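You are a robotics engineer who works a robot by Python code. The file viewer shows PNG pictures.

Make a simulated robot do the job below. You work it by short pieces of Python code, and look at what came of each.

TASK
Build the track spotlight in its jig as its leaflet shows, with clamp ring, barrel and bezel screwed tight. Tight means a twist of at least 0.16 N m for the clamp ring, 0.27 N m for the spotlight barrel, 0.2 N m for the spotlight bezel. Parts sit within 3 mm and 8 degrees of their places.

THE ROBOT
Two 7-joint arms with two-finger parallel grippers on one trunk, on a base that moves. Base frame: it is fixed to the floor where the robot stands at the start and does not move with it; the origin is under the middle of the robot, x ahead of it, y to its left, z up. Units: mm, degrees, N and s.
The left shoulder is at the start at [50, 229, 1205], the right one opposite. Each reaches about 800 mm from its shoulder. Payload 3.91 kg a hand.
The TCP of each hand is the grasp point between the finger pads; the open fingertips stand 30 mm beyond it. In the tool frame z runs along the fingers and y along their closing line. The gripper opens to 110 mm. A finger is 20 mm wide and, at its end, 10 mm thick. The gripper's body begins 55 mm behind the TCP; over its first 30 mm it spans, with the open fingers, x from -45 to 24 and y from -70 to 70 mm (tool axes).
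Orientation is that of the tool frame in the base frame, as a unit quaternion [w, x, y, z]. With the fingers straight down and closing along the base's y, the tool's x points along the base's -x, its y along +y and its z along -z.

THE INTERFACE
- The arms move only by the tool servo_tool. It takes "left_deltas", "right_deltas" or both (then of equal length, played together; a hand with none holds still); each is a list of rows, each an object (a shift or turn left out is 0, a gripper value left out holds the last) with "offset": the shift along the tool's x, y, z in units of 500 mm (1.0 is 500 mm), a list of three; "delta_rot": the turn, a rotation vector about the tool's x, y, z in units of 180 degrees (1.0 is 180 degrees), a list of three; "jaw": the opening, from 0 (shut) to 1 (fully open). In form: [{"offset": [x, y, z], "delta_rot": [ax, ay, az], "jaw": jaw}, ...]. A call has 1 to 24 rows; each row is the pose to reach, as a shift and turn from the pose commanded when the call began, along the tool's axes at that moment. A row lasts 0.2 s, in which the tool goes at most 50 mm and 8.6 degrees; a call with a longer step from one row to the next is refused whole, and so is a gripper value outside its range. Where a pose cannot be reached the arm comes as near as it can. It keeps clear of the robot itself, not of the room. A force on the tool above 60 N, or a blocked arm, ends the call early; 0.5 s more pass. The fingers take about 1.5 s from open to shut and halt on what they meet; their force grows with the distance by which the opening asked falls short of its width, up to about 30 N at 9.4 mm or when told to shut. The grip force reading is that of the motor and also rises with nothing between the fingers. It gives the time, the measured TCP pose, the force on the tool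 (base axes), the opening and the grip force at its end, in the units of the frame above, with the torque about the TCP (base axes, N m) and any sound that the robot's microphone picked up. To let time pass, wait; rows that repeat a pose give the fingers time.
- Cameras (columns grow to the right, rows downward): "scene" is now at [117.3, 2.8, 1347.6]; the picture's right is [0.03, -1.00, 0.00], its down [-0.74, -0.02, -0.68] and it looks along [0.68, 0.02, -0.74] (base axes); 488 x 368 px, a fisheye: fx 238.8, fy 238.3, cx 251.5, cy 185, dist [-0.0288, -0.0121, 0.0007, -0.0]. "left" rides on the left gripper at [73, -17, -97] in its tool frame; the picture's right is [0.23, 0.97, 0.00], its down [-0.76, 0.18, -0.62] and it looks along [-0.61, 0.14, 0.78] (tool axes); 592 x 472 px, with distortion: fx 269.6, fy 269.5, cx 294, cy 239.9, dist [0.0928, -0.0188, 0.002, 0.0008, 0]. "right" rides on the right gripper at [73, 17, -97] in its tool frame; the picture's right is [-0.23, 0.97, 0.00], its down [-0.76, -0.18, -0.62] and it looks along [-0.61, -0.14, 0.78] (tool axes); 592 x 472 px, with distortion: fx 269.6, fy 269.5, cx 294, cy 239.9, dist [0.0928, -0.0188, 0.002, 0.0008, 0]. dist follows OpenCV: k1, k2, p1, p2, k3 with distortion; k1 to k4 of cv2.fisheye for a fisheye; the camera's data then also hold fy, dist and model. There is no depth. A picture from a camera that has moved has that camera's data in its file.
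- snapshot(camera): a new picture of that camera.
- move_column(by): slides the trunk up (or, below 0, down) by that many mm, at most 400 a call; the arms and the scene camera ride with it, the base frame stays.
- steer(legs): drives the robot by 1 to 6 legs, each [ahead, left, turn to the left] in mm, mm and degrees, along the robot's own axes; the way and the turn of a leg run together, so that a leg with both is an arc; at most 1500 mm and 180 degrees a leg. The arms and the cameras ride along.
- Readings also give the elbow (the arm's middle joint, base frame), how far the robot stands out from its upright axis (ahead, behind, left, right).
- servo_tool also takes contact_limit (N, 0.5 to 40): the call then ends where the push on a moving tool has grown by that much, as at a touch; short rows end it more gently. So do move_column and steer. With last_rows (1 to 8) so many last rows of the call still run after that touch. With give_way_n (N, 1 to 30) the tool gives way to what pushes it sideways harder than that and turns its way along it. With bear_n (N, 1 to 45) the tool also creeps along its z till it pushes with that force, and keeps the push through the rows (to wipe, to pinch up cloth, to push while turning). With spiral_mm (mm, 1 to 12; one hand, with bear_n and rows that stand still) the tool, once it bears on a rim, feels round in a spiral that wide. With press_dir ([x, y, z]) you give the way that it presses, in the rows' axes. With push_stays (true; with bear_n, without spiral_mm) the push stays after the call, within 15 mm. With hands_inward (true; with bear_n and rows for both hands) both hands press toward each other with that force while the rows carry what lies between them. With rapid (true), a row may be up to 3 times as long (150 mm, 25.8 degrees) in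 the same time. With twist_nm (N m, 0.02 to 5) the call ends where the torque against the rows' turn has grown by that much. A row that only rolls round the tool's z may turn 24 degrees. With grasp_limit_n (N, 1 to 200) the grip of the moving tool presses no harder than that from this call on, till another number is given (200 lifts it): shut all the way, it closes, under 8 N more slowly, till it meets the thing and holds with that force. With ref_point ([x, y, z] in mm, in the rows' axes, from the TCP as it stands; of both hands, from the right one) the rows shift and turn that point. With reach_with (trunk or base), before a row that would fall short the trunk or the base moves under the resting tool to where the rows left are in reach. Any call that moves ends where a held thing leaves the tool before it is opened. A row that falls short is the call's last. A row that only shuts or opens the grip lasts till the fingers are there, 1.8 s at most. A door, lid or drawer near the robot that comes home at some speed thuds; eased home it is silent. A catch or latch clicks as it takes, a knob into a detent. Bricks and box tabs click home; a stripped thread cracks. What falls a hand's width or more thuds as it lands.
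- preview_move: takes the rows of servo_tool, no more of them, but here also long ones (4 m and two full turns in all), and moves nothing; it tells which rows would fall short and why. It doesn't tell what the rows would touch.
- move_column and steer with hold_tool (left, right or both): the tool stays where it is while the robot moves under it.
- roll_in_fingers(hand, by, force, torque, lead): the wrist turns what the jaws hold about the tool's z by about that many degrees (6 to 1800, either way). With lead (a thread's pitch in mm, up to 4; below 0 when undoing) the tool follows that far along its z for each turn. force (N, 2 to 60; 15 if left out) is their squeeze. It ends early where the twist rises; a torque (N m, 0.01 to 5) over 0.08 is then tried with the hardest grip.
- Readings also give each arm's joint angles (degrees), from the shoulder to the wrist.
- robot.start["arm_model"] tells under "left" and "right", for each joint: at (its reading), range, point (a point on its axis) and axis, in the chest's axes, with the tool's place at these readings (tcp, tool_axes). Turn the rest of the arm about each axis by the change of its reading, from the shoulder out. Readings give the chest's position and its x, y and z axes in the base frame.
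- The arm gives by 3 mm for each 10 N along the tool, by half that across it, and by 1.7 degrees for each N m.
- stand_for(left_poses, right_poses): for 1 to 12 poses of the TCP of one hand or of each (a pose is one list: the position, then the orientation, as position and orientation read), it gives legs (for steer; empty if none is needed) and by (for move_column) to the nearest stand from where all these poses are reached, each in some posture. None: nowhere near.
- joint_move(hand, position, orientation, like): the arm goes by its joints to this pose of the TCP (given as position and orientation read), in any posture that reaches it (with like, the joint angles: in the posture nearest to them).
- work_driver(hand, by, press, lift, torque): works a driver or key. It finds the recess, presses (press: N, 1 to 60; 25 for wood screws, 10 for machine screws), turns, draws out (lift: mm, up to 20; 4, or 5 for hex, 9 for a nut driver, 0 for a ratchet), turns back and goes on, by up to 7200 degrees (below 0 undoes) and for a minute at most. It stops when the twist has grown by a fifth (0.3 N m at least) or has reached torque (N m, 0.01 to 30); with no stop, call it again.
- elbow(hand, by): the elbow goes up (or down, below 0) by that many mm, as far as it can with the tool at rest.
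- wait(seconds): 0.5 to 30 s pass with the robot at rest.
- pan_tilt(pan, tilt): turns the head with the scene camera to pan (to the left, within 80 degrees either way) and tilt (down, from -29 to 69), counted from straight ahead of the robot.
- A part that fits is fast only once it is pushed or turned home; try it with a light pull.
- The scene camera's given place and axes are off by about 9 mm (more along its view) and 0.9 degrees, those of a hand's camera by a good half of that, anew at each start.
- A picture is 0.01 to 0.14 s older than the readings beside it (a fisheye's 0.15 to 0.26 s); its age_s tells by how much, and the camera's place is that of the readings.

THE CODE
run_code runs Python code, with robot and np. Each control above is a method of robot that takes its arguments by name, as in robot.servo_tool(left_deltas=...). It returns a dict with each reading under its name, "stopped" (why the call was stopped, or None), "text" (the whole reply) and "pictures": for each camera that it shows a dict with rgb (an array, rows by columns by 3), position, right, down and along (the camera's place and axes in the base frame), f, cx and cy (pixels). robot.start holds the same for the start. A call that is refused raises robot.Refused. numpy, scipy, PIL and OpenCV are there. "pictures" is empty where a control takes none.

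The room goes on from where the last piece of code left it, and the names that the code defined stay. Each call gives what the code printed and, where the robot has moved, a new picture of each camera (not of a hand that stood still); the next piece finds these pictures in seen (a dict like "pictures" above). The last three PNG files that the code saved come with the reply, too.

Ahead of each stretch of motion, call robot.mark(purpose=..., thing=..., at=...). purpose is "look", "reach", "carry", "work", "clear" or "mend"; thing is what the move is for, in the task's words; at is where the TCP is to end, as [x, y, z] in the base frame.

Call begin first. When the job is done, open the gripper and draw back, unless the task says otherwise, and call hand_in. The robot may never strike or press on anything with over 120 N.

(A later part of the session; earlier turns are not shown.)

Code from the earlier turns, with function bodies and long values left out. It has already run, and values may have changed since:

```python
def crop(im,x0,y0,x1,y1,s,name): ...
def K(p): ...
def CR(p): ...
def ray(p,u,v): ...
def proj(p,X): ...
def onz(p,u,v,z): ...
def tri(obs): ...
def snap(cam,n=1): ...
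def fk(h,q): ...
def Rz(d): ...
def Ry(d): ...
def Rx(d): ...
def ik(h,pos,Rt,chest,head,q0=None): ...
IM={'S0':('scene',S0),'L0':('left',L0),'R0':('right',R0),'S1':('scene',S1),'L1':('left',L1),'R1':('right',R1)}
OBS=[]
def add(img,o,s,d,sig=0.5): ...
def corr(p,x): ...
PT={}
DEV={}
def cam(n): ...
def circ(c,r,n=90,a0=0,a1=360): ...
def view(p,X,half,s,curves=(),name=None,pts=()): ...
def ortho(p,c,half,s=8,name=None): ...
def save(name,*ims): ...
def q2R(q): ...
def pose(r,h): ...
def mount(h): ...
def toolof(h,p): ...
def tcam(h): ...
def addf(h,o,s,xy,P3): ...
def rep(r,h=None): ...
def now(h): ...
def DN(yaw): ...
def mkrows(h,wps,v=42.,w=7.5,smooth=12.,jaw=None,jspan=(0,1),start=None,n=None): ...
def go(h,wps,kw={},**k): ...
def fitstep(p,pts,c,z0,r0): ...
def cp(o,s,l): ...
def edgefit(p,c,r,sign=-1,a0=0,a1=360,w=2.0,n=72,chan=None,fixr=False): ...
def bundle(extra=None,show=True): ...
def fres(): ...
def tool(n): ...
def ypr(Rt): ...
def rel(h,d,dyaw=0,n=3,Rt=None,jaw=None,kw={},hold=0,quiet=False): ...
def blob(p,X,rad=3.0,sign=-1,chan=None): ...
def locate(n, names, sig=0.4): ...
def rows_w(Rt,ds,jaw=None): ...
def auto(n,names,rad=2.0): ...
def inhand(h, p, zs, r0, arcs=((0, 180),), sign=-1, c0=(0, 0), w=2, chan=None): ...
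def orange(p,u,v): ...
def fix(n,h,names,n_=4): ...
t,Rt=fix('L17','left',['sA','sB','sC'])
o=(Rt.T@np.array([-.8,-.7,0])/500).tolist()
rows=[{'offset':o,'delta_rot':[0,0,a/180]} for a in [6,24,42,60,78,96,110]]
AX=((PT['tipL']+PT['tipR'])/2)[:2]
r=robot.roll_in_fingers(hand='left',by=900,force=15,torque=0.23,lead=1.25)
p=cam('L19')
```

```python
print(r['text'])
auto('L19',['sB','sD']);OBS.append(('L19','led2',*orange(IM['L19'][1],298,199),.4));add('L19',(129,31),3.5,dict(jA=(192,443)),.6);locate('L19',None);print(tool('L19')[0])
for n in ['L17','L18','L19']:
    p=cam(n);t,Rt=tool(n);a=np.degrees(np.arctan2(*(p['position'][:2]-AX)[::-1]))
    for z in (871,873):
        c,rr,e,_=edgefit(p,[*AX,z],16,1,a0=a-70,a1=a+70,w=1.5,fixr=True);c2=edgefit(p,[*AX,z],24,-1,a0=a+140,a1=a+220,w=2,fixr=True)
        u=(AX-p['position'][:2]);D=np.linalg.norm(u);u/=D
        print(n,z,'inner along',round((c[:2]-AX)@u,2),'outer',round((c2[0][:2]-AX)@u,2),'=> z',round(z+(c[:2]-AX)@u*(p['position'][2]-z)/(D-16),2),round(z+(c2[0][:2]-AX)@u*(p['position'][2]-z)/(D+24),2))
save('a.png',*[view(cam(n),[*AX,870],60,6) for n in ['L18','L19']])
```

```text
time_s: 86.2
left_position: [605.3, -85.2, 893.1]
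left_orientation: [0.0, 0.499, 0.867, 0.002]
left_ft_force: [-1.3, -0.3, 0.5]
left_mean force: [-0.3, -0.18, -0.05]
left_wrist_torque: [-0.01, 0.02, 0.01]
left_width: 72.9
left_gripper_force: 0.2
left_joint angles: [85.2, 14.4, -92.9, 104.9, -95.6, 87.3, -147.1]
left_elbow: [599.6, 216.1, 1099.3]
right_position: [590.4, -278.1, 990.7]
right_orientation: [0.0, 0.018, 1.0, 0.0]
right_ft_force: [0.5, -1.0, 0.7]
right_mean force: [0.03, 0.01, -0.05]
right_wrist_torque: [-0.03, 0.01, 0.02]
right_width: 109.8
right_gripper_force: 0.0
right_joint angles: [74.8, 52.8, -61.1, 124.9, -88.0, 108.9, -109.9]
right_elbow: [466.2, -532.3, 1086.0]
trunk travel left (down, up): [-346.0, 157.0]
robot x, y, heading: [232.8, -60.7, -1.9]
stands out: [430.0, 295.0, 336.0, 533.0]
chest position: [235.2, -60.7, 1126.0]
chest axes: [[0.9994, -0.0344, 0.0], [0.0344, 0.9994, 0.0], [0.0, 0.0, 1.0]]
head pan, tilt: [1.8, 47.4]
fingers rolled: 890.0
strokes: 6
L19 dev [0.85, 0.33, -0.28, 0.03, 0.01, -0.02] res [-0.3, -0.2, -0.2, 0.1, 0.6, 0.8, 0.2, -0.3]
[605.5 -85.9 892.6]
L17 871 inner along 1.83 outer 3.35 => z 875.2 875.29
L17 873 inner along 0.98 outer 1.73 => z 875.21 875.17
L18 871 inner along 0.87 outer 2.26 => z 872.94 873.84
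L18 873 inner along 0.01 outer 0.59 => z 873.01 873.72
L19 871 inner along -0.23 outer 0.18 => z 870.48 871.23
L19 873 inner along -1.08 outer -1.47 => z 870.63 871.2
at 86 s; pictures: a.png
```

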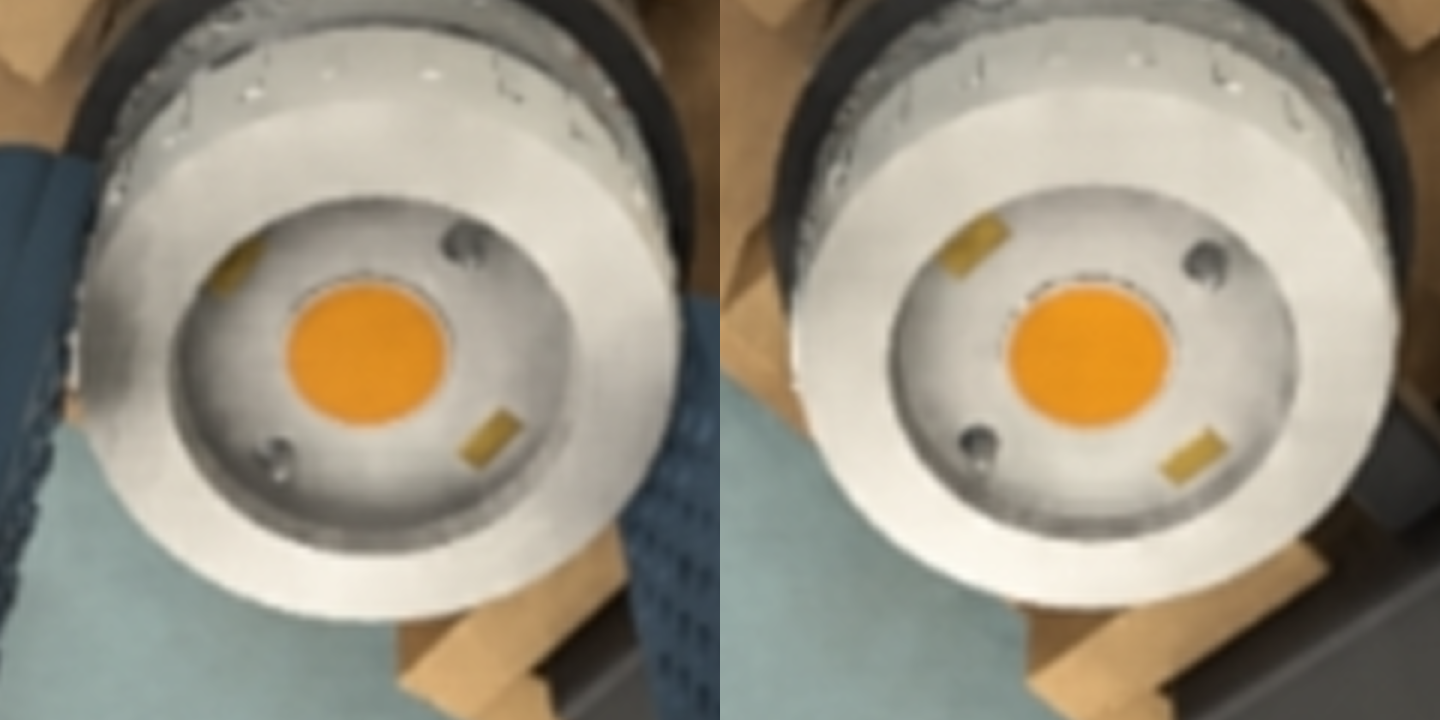

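```python
r=robot.roll_in_fingers(hand='left',by=450,force=15,torque=0.23,lead=1.0);rep(r,'left')
IM['L20']=('left',snap('left',4));p=cam('L20')
view(p,[605,-85.5,870],170,3.5,[],'a.png',pts=[PT[k] for k in ['sA','sB','sC','sD']])
```

```text
t 109.3 stopped: the twist at the wrist rose to the torque asked for
left [605.4 -85.  893.4] yaw,pitch,roll [23.7  0.2 -0. ] F [0.0, 0.4, -0.7] T [0.0, -0.02, -0.03] w 72.9 g 0.1 q [82.6, 14.5, -90.2, 104.8, -97.3, 89.8, -64.2]
  | fingers rolled: 70.0
  | strokes: 3
  | stopped: the twist at the wrist rose to the torque asked for
a.png origin (129, 29) scale 3.5
at 109 s; pictures: scene, left, a.png
```

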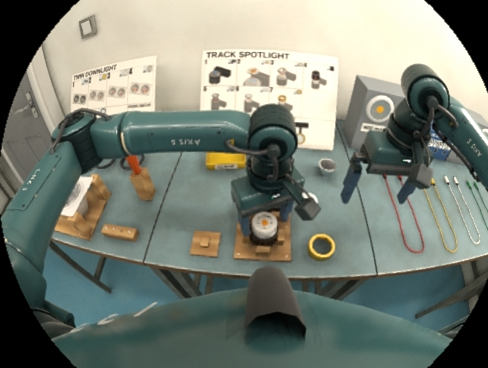

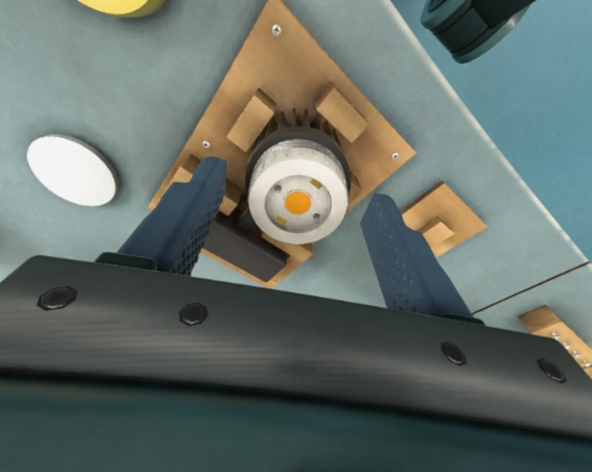

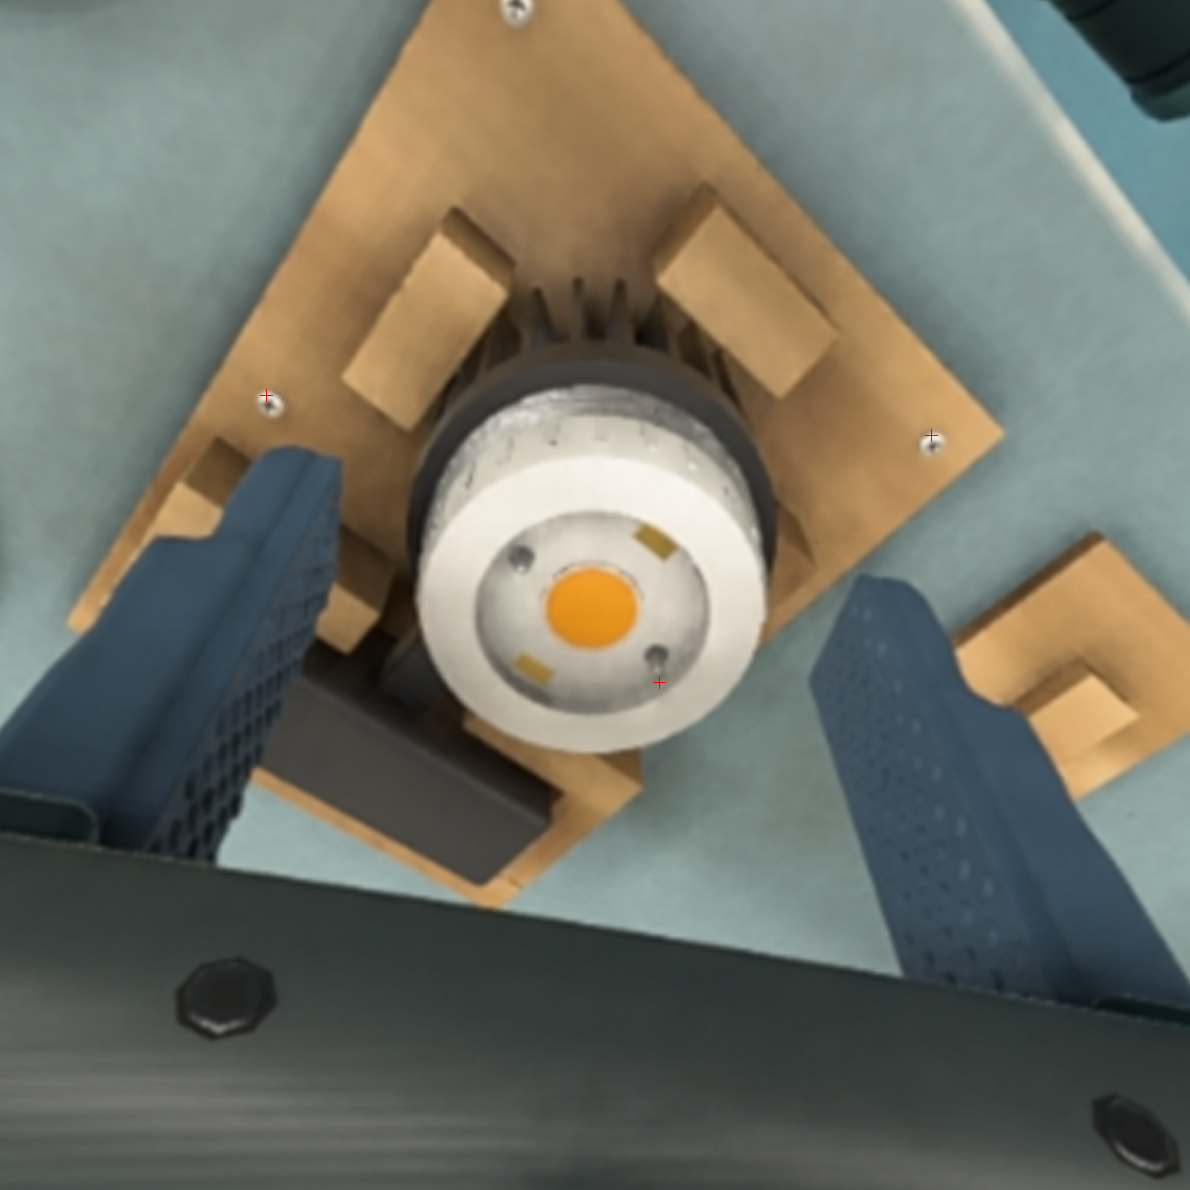

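```python
for n in ['S2']: pass
Xb,e=tri([(cam('S1'),170+778/7,160+122/7),(cam('S0'),220+630/8,40+745/8),(cam('R1'),300+425/4,975/4)]);print(Xb,e)
Xb=np.array([815,-150,848.])
save('a.png',*[view(cam(n),Xb,40,6,[circ(Xb,25),circ([*Xb[:2],798],29)]) for n in ['S1','S2','L1']])
save('b.png',*[view(cam(n),Xb,60,4,[circ(Xb,25),circ([*Xb[:2],798],29)]) for n in ['R1','L15','L2']])
```

```text
[ 834.6 -146.9  834.8] [1.1, 0.9, 0.5]
at 109 s; pictures: a.png, b.png
```

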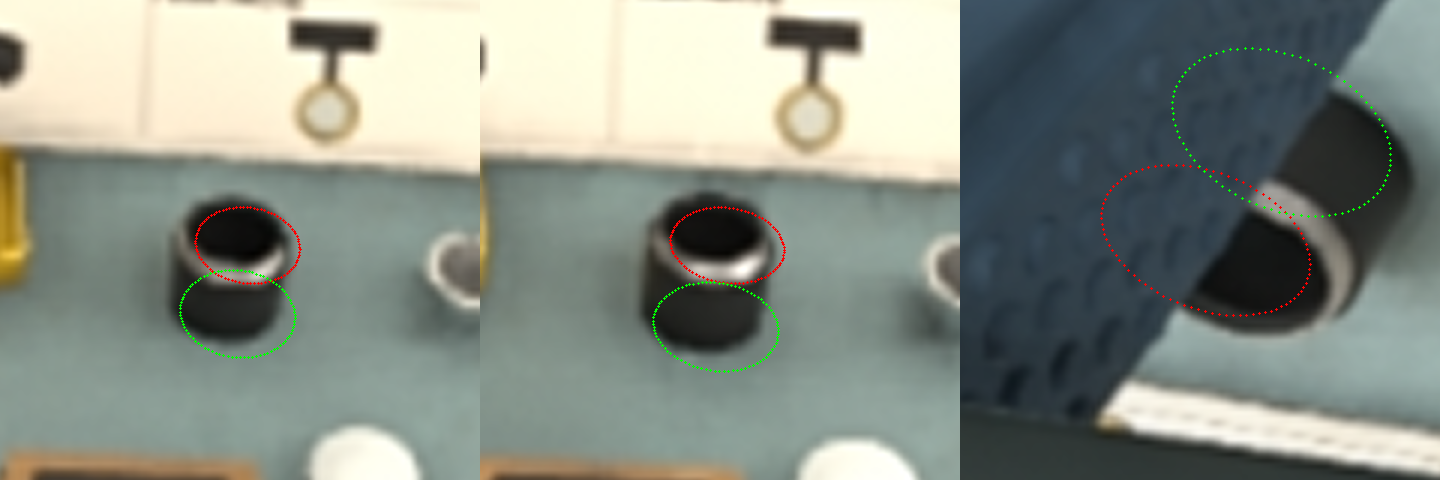

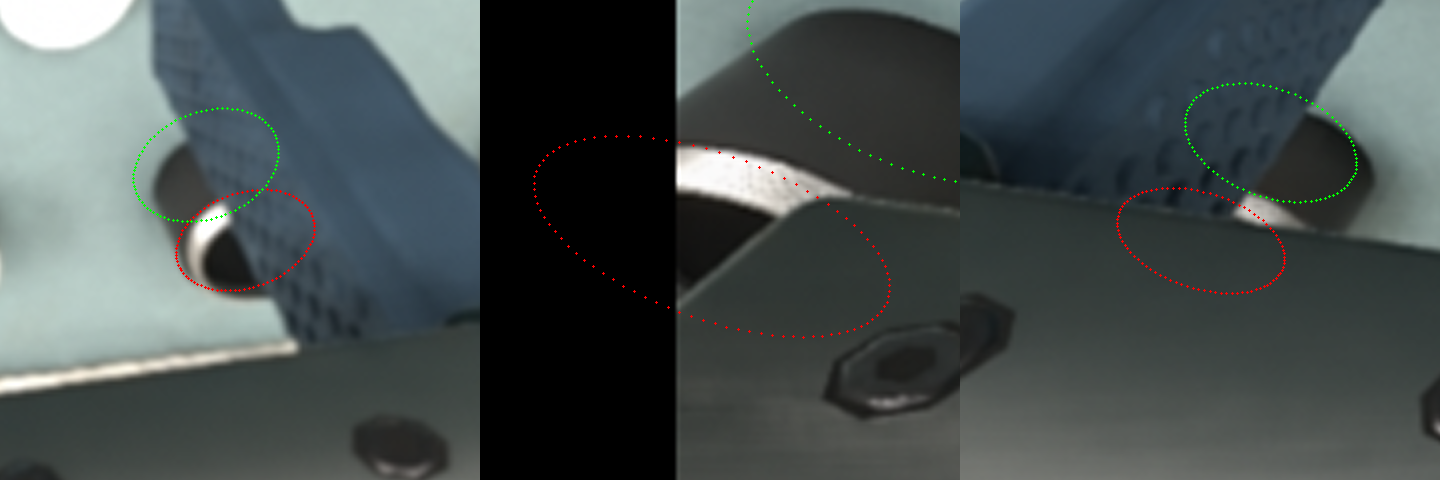

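```python
robot.mark(purpose="clear",thing="clamp ring",at=[570,150,1000])
r=go('left',[([605,-85,945],DN(20)),([570,150,1000],DN(-20))],smooth=18)
robot.mark(purpose="reach",thing="spotlight barrel",at=[829,-145,845])
r=go('right',[([815,-152,950],DN(36)),([829,-145,900],DN(40))],jaw=74,smooth=18)
IM['R3']=('right',snap('right',6));p=cam('R3');Xb=np.array([829,-145,843.])
view(p,Xb,80,7,[circ(Xb,25),circ([*Xb[:2],798],29)],'a.png')
```

```text
9 rows; preview: every row is in reach
t 111.6 stopped: None
left [ 568.7  149.4 1000.8] yaw,pitch,roll [-19.7   0.2   0. ] F [-0.2, 0.1, -0.2] T [-0.01, -0.02, -0.04] w 72.9 g 0.1 q [88.8, 61.6, -74.0, 132.3, -80.1, 101.5, -126.2]
  | left joints allow a turn about the tool's z of: [40.0, -300.0]
9 rows; preview: right hand would fall short: row 8, 9 (row 8: joint 7 at its end (1 is at the shoulder); short by 27.0 mm and 2.0 degrees; another posture of the arm reaches the last pose; with reach_with the robot looks for a place from which the rows are in reach)
t 113.8 stopped: None
right [ 814.6 -151.8  938.8] yaw,pitch,roll [36.1  0.1 -0.1] F [-0.6, -0.6, 0.8] T [-0.02, 0.02, 0.03] w 74.1 g 0.0 q [87.4, 11.8, -88.2, 57.5, -92.9, 89.6, -172.5]
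  | right hand out of reach, approached as far as the arm can: row 8 (row 8: joint 7 at its end (1 is at the shoulder); short by 28.0 mm and 3.0 degrees)
  | right joints allow a turn about the tool's z of: [340.0, 0.0]
a.png origin (207, 95) scale 7
at 114 s; pictures: scene, right, left, a.png
```

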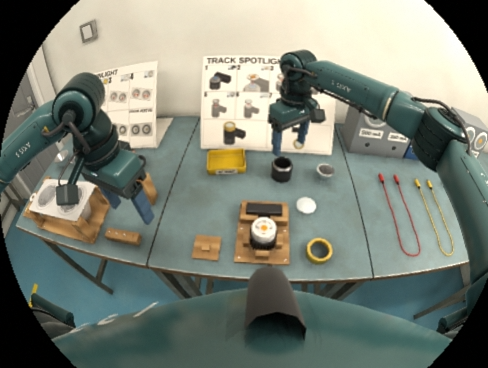

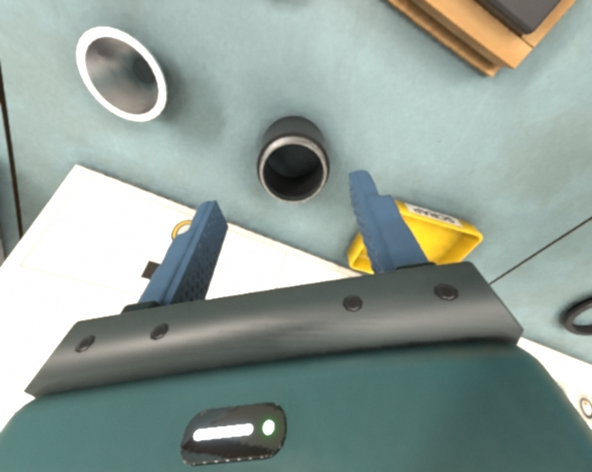

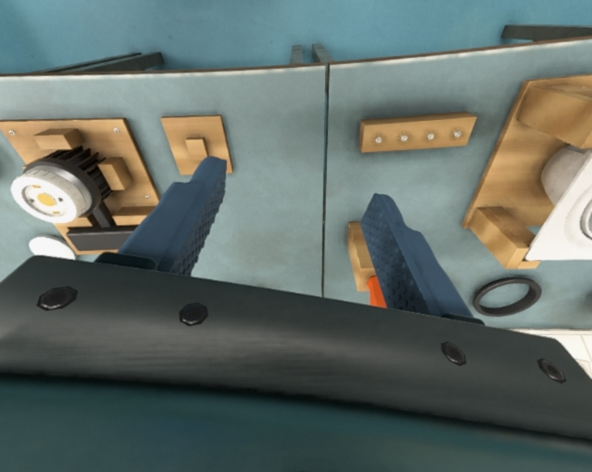

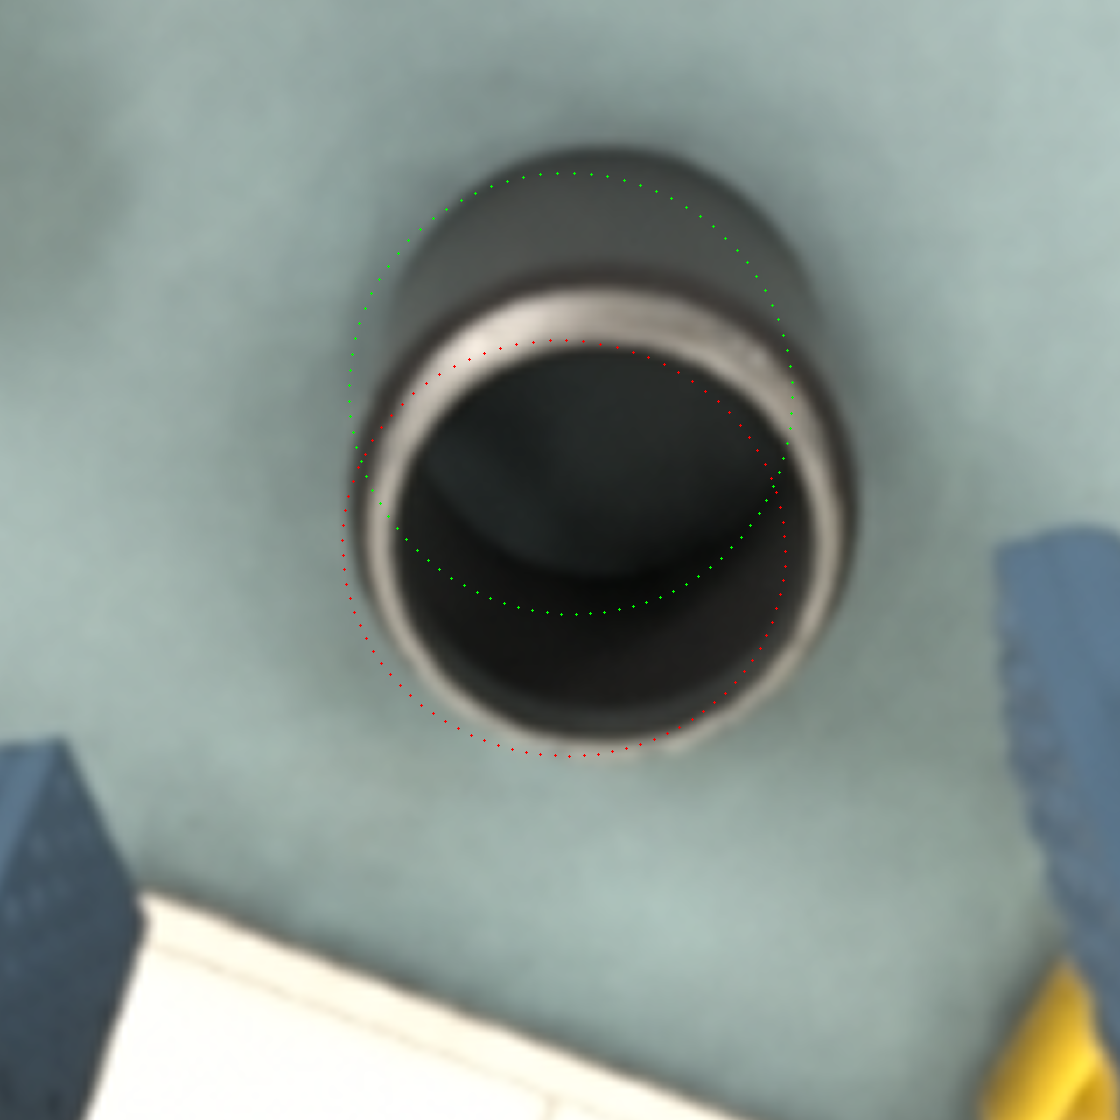

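```python
def go(h,wps,kw={},**k):
    rows=mkrows(h,wps,**k);pv=robot.preview_move(**{h+'_deltas':rows})
    print(len(rows),'rows; preview:',pv['text'][:300])
    assert pv['text'].startswith('every row'),'not moved'
    r=robot.servo_tool(**{h+'_deltas':rows},**kw);rep(r,h);return r
IM['L21']=('left',snap('left',4))
p=cam('R3');print(tool('R3')[0],r['chest position'])
for z in (840,845,850):
    X=onz(p,207+603/7,95+545/7,z)
    print(z,'inner',edgefit(p,X,24,1,w=2)[:3])
X=onz(p,207+606/7,95+365/7,798.3);print('bottom',edgefit(p,X,29,1,a0=150,a1=280,w=3)[:3])
for z in (828,832,836):
    X=onz(p,122,74,z);print(z,'refl',edgefit(p,X,25,-1,w=3)[:3],edgefit(p,X,21.5,1,w=2)[:3])
crop(p['rgb'],60,10,200,140,7,'a.png')
save('b.png',*[view(cam(n),[826,-141,830],50,7,name='t.png') for n in ['L1','L15']])
```

```text
[ 815.4 -151.2  938.8] [235.8, -60.8, 1144.9]
840 inner (array([ 827.8, -140.7,  840. ]), np.float64(24.32), 0.09)
845 inner (array([ 825.6, -141.6,  845. ]), np.float64(23.72), 0.09)
850 inner (array([ 823.5, -142.5,  850. ]), np.float64(23.12), 0.01)
bottom (array([ 824.5, -142.2,  798.3]), np.float64(29.13), 0.02)
828 refl (array([ 817.5, -268.6,  828. ]), np.float64(26.31), 0.02) (array([ 817.6, -268.7,  828. ]), np.float64(21.37), 0.09)
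832 refl (array([ 816.1, -266.9,  832. ]), np.float64(25.81), 0.02) (array([ 816.1, -267. ,  832. ]), np.float64(20.97), 0.02)
836 refl (array([ 814.6, -265.2,  836. ]), np.float64(25.33), 0.02) (array([ 814.7, -265.3,  836. ]), np.float64(20.57), 0.02)
t.png origin (111, 186) scale 7
t.png origin (-13, 213) scale 7
at 114 s; pictures: a.png, t.png, b.png
```

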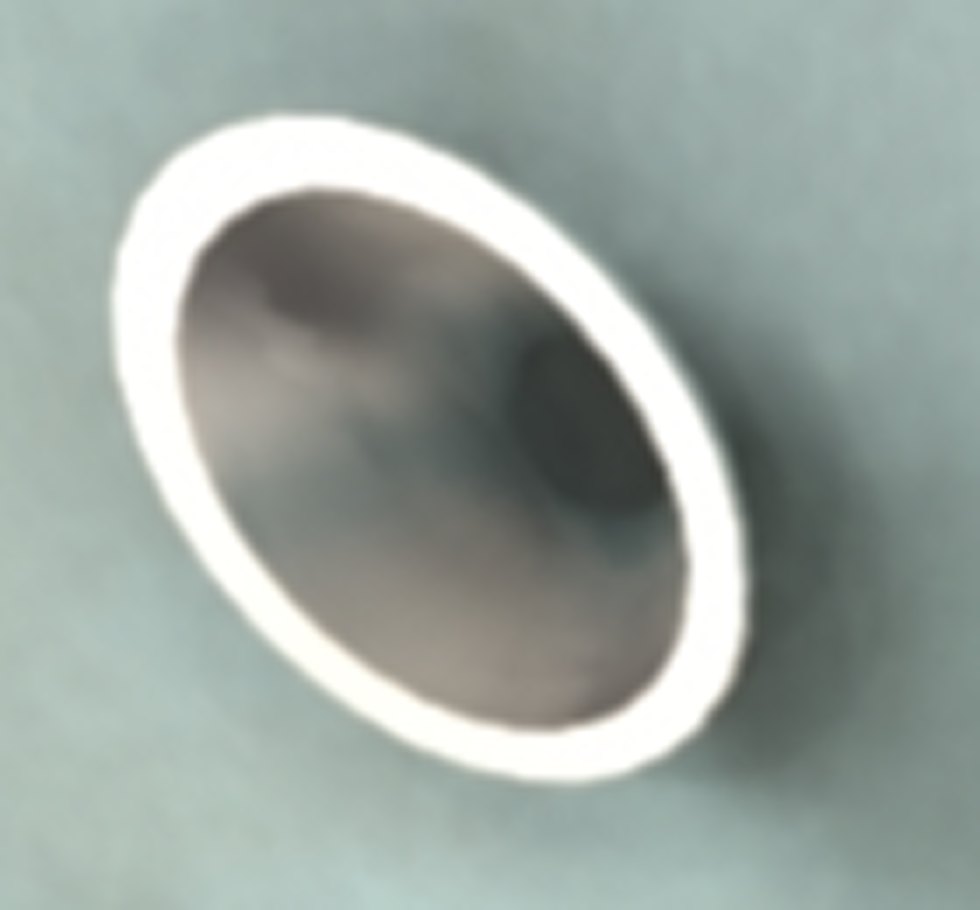

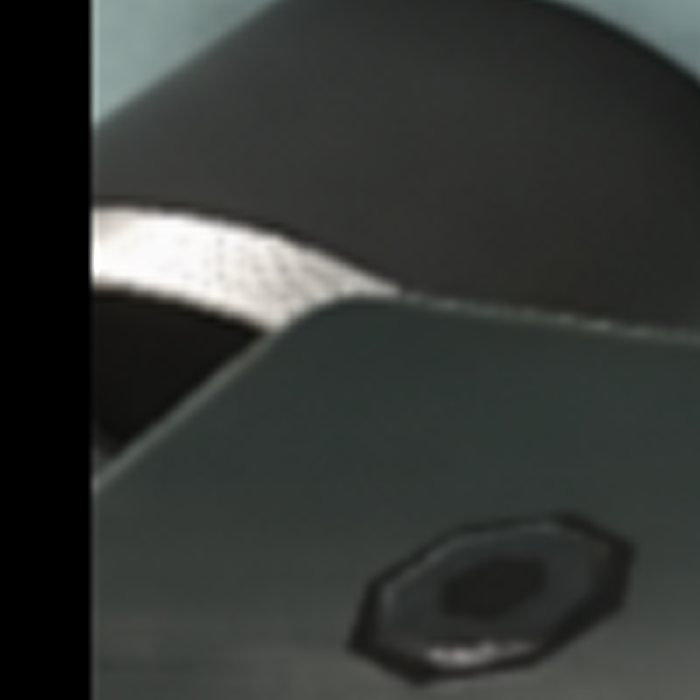

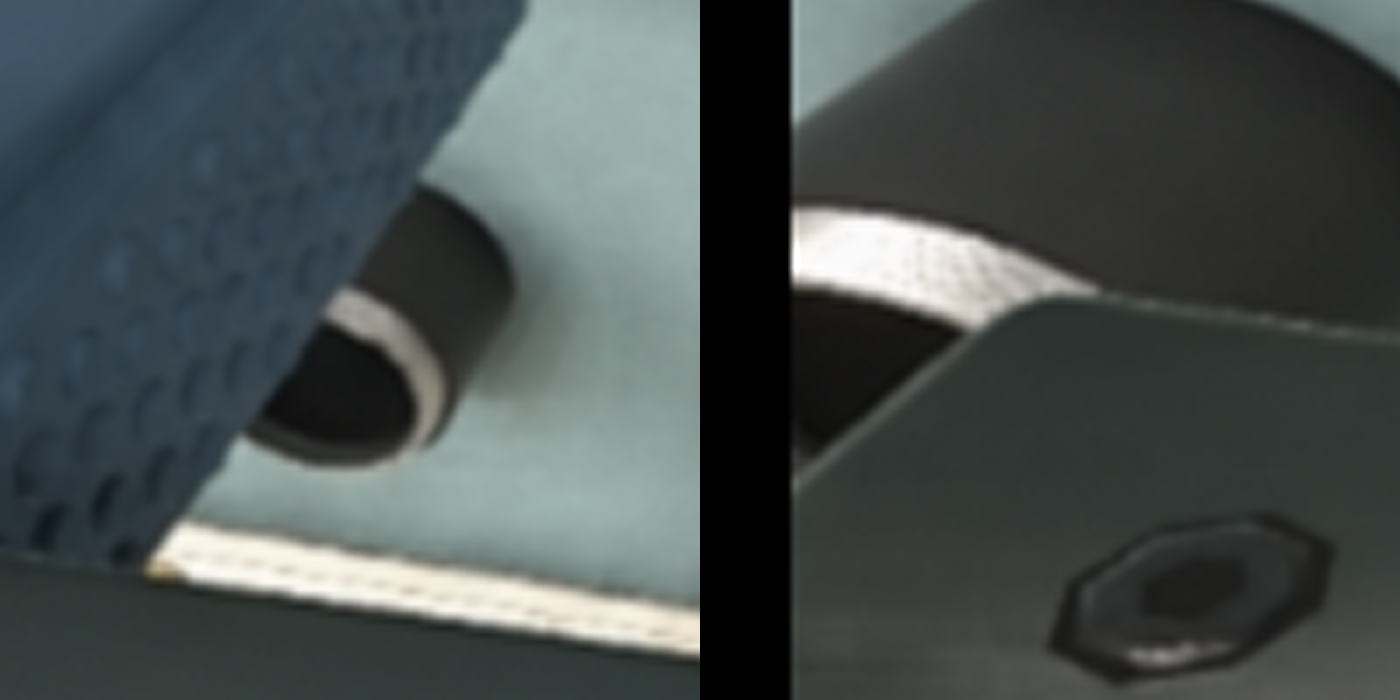

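```python
robot.mark(purpose="reach",thing="spotlight barrel",at=[824.5,-142.2,843])
t0=(tool('R3')[0]+pose(r,'right')[0])/2
r=go('right',[([824.5,-142.2,895],DN(12)),([824.5,-142.2,843],DN(8))],start=(t0,tool('R3')[1]),smooth=8,v=30)
IM['R4']=('right',snap('right',6));t,Rt=tool('R4');print(t,ypr(Rt))
q=inhand('right',IM['R4'][1],[-7,-5,-3],23.4,[(100,260),(-70,70)],1,w=2.5)
q=inhand('right',IM['R4'][1],[43,45,47],29,[(130,205)],1,w=3)
view(q,[0,0,-10],100,6,[circ([0,0,5],23.4),circ([0,0,-45],29),circ([0,0,-3],29)],'a.png')
```

```text
7 rows; preview: every row is in reach
t 115.5 stopped: None
right [ 822.4 -142.3  842.8] yaw,pitch,roll [ 7.9 -0.3  0.3] F [-0.9, 0.1, -0.2] T [0.01, -0.01, 0.0] w 74.1 g 0.1 q [79.3, 6.6, -93.1, 47.8, -95.1, 79.4, -147.9]
  | right joints allow a turn about the tool's z of: [320.0, -20.0]
[ 820.7 -141.6  843.3] [ 8.  -0.2  0.2]
([-0.39, -0.74, -7.0], 22.99, 0.12)
([-2.0, -1.22, -5.0], 23.46, 0.12)
([-3.6, -1.73, -3.0], 23.94, 0.11)
([-1.07, -1.05, 43.0], 28.71, 0.01)
([-2.08, -1.41, 45.0], 29.05, 0.0)
([-3.22, -1.71, 47.0], 29.51, 0.01)
a.png origin (183, 122) scale 6
at 116 s; pictures: scene, right, a.png
```

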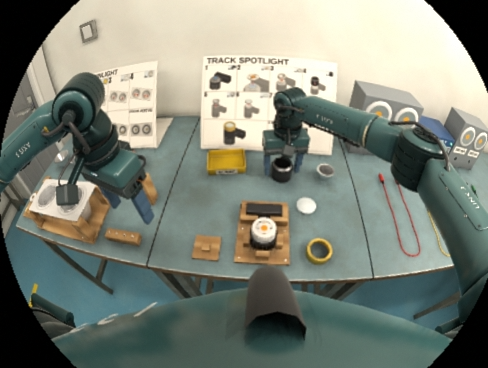

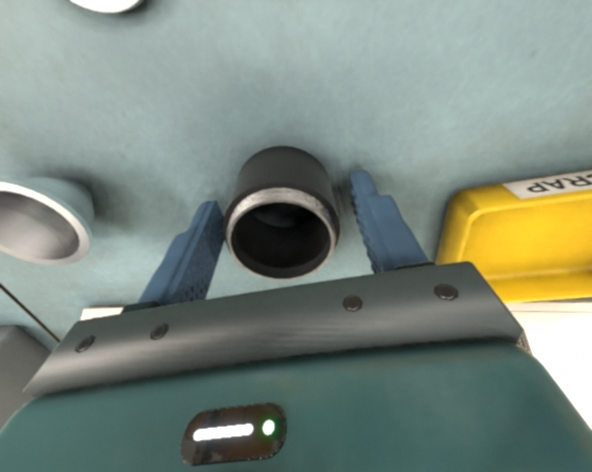

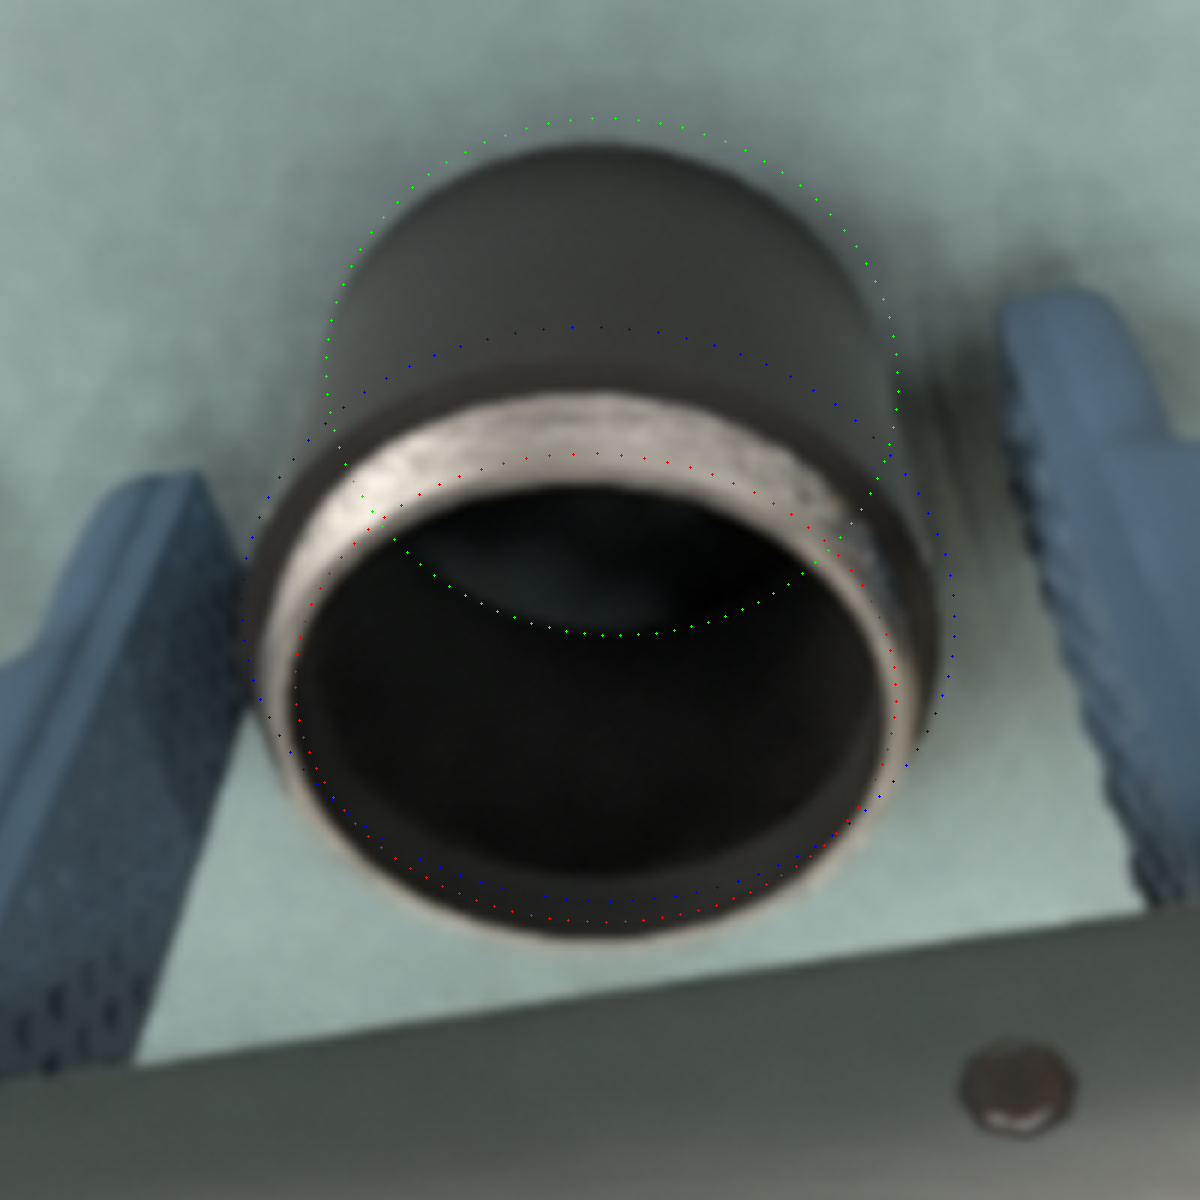

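```python
o=(np.array([-2.0,-1.2,0])/500).tolist()
r=robot.servo_tool(right_deltas=[{'offset':o,'jaw':66/110},{'offset':o,'jaw':0.0}],grasp_limit_n=25);rep(r,'right')
IM['R5']=('right',snap('right',6))
q=inhand('right',IM['R5'][1],[-6,-5,-4],23.4,[(100,260),(-70,70)],1,w=2.5)
q=inhand('right',IM['R5'][1],[44,45,46],29,[(130,205)],1,w=3)
view(q,[0,0,-10],100,6,[circ([0,0,5],23.4),circ([0,0,-45],29),circ([0,0,-3],29)],'a.png')
```

```text
t 116.9 stopped: None
right [ 825.6 -143.2  843.7] yaw,pitch,roll [ 7.9 -0.2  0.4] F [0.5, 0.1, 1.2] T [0.0, 0.0, 0.0] w 56.8 g 23.6 q [79.4, 6.3, -93.0, 46.7, -94.9, 79.5, -148.7]
  | right joints allow a turn about the tool's z of: [320.0, -20.0]
([1.73, 0.09, -6.0], 23.09, 0.11)
([0.96, -0.14, -5.0], 23.32, 0.12)
([0.19, -0.38, -4.0], 23.56, 0.12)
([0.84, -0.29, 44.0], 29.01, 0.01)
([0.45, -0.43, 45.0], 29.09, 0.01)
([-0.04, -0.58, 46.0], 29.25, 0.01)
a.png origin (183, 122) scale 6
at 117 s; pictures: scene, right, a.png
```

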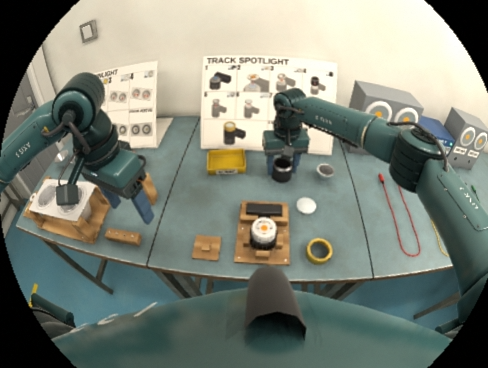

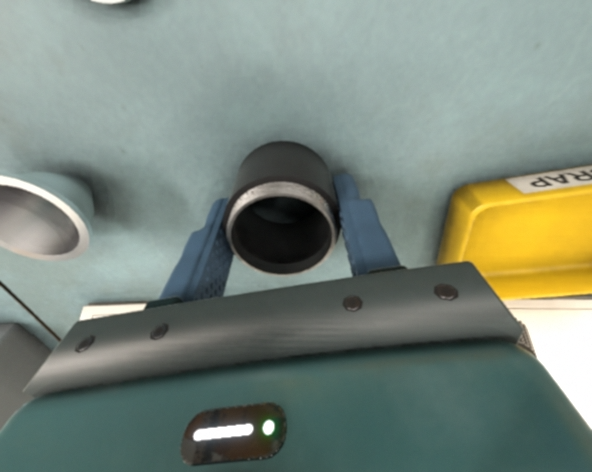

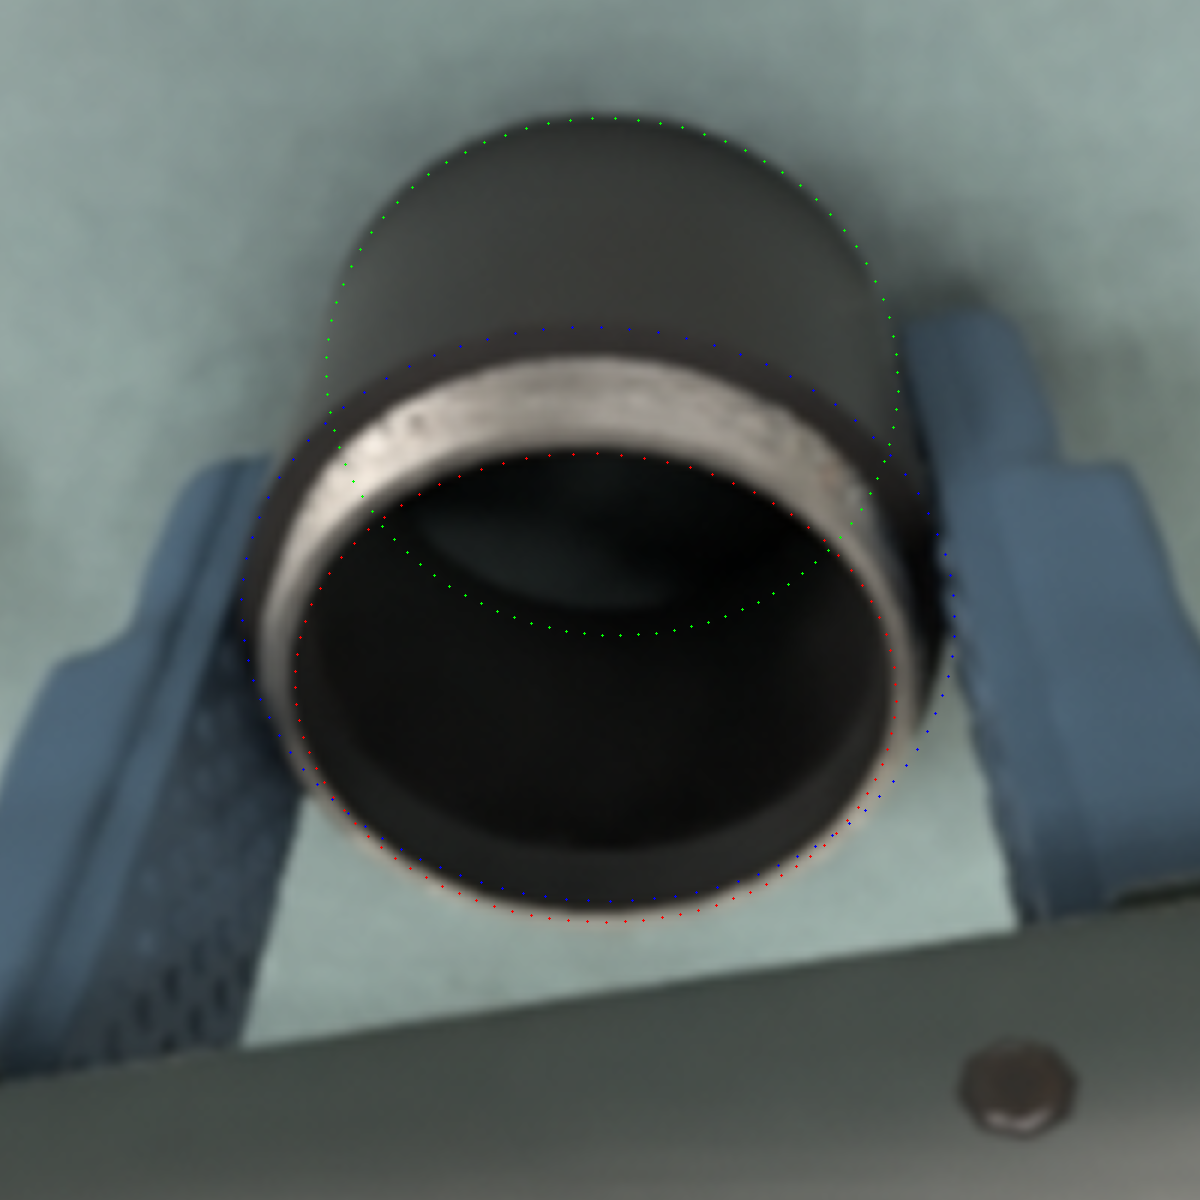

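```python
robot.mark(purpose="carry",thing="spotlight barrel",at=[605,-85.6,902])
t0=(tool('R5')[0]+pose(r,'right')[0])/2;print(t0)
r=go('right',[([822,-142,895],DN(8)),([720,-115,950],DN(15)),([605,-85.6,950],DN(25)),([605,-85.6,924],DN(25))],start=(t0,DN(8)),v=40)
IM['R6']=('right',snap('right',6));p=cam('R6')
view(p,[605,-85.5,850],170,3.5,[],'a.png',pts=[PT[k] for k in ['sA','sB','sC','sD','jA','jB','tA','tC']])
```

```text
[ 825.3 -143.1  844. ]
10 rows; preview: every row is in reach
t 119.3 stopped: None
right [607.  -86.5 924.3] yaw,pitch,roll [24.8 -0.2  0.2] F [-0.1, -0.2, -0.3] T [-0.01, 0.02, 0.0] w 56.8 g 23.6 q [86.1, 19.5, -91.9, 108.8, -94.7, 88.0, -117.3]
  | right joints allow a turn about the tool's z of: [290.0, -50.0]
a.png origin (118, -3) scale 3.5
at 119 s; pictures: scene, right, a.png
```

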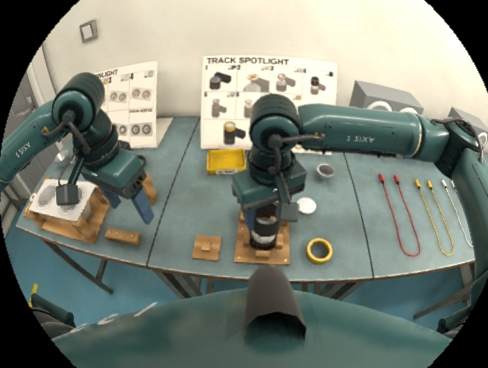

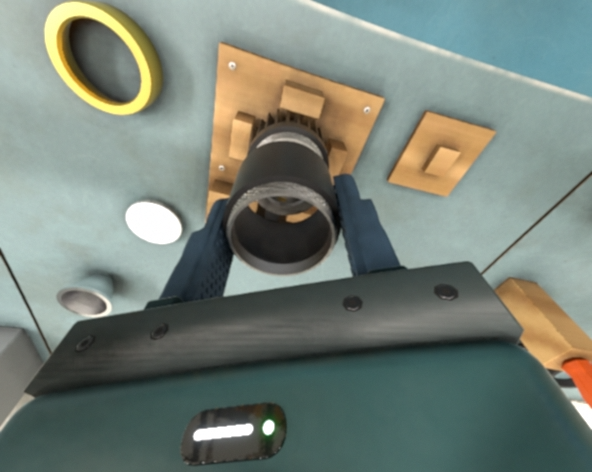

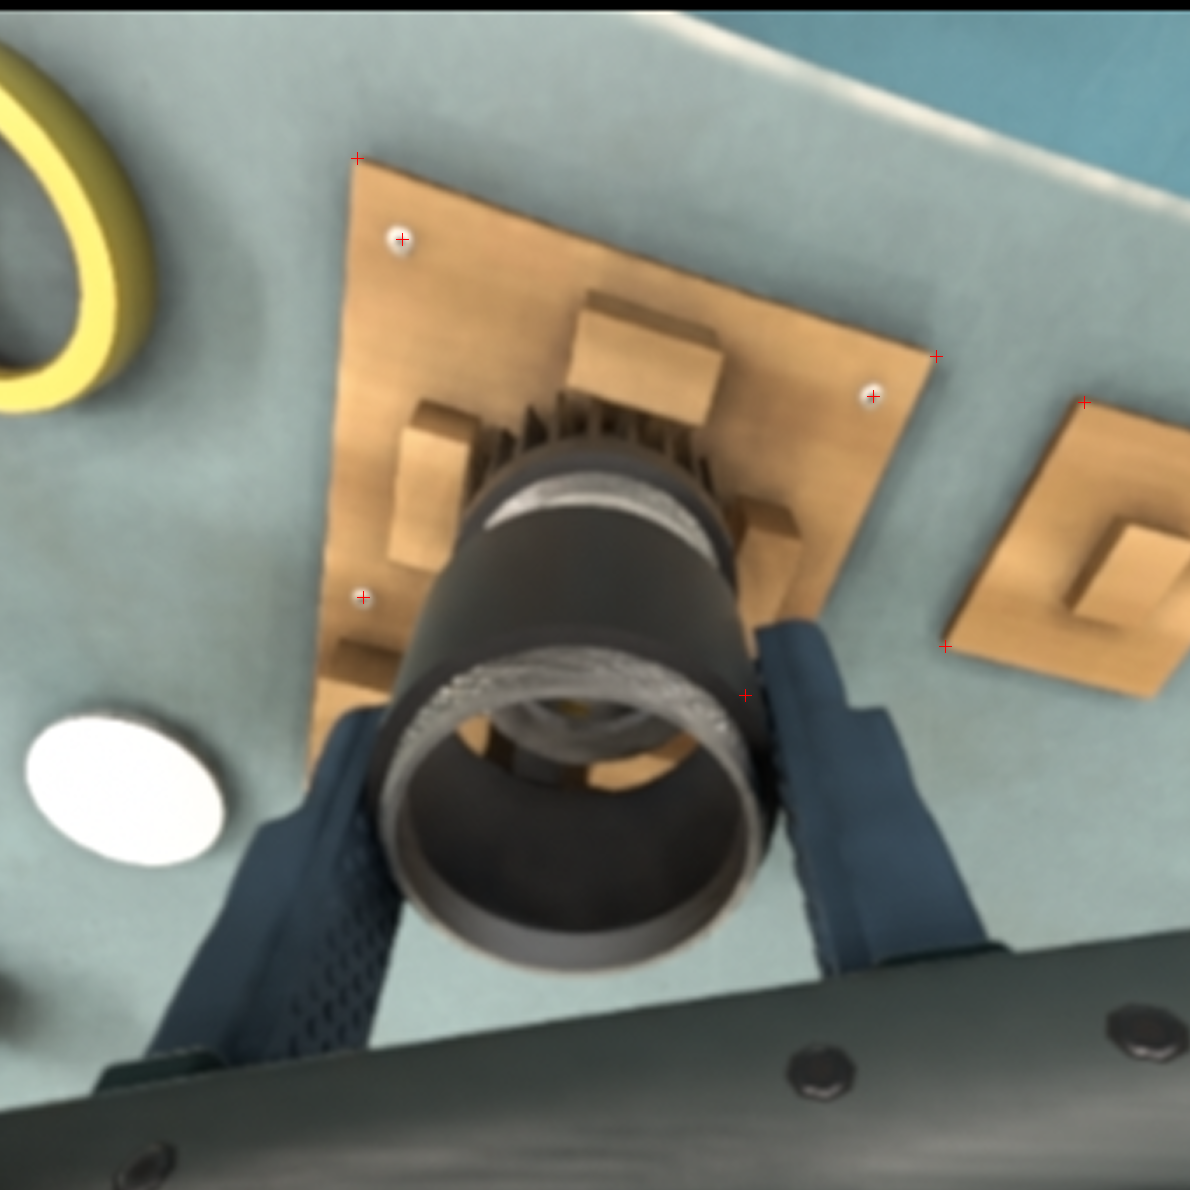

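```python
auto('R6',['sA','sB','sC'])
add('R6',(118,-3),3.5,dict(jA=(355,159),jB=(937,356),tA=(1083,402),tC=(945,645),tD=(1153,698),kA=(582,309),kB=(724,355),kC=(706,422)),.5)
auto('L20',['sA','sB','sC']);OBS.append(('L20','led3',*orange(IM['L20'][1],298,203),.4));OBS.append(('L19','led3',*orange(IM['L19'][1],298,199),.4));OBS[:]=[o for o in OBS if o[:2]!=('L19','led2')]
add('L20',(129,29),3.5,dict(jB=(1004,433),tA=(1101,540)),.6)
bundle(fres,False);AX=((PT['tipL']+PT['tipR'])/2)[:2];print(AX,PT['led2'],PT['led3'])
t,Rt=tool('R6');print(t,ypr(Rt),DEV['R6'])
q=inhand('right',IM['R6'][1],[-5.5,-4.5],23.4,[(110,250)],1,w=2)
q=inhand('right',IM['R6'][1],[44,45,46],29,[(140,195)],1,w=2)
for n in ['L18','L19','L20','R6']:
    p=cam(n);a=np.degrees(np.arctan2(*(p['position'][:2]-AX)[::-1]));print(n,round(a),edgefit(p,[*AX,850.5],25.8,-1,a0=a-45,a1=a+45,w=1.5,fixr=True)[:3])
```

```text
cost 109.7924669752345
scene [-2.1, 6.69, 3.69, -0.7, 0.03, -0.41]
left [-0.76, 2.56, 8.79, -0.07, -0.52, -0.45]
right [4.61, -0.12, -8.15, -0.43, 0.44, -0.5]
[605.  -85.6] [605.3 -85.6 868.8] [605.6 -85.9 868.7]
[606.8 -86.7 923.8] [24.8 -0.2  0.1] [ 0.2 -0.1 -0.  -0.  -0.   0.1]
([1.01, 0.06, -5.5], 23.44, 0.09)
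([0.23, -0.16, -4.5], 23.69, 0.09)
([0.8, -0.22, 44.0], 28.95, 0.02)
([0.59, -0.36, 45.0], 28.85, 0.02)
([-0.55, -0.63, 46.0], 29.64, 0.02)
L18 123 (array([606.1, -85.8, 850.5]), np.float64(25.8), 0.07)
L19 134 (array([605.8, -86. , 850.5]), np.float64(25.8), 0.07)
L20 -142 (array([607. , -85.3, 850.5]), np.float64(25.8), 0.07)
R6 -171 (array([607.3, -85.6, 850.5]), np.float64(25.8), 0.07)
at 119 s; pictures: none, as the robot has not moved
```

```python
AX=np.array([605.7,-85.8])
r=robot.servo_tool(right_deltas=rows_w(Rt,[(-.6,1.4,-3),(-.6,1.4,-7),(-.6,1.4,-11.5),(-.6,1.4,-16)]),contact_limit=4);rep(r,'right')
t,Rt=fix('R7','right',['sA','sB','sC']);print(t+Rt@[.7,-.2,45])
```

```text
t 120.5 stopped: None
right [606.6 -85.4 907.4] yaw,pitch,roll [24.8 -0.2  0. ] F [0.5, -0.4, -0.7] T [-0.01, -0.04, 0.01] w 56.8 g 23.1 q [84.4, 19.4, -93.4, 108.6, -96.9, 86.6, -117.2]
  | right joints allow a turn about the tool's z of: [290.0, -50.0]
R7 dev [0.98, -1.06, 0.03, 0.03, 0.02, 0.02] res [0.1, -0.2, -0.1, 0.0, 0.1, 0.1]
R7 tool [605.43, -86.61, 906.36] [24.8 -0.1  0.2] to axis [0.27, 0.81]
[604.9 -86.9 861.4]
at 121 s; pictures: scene, right
```

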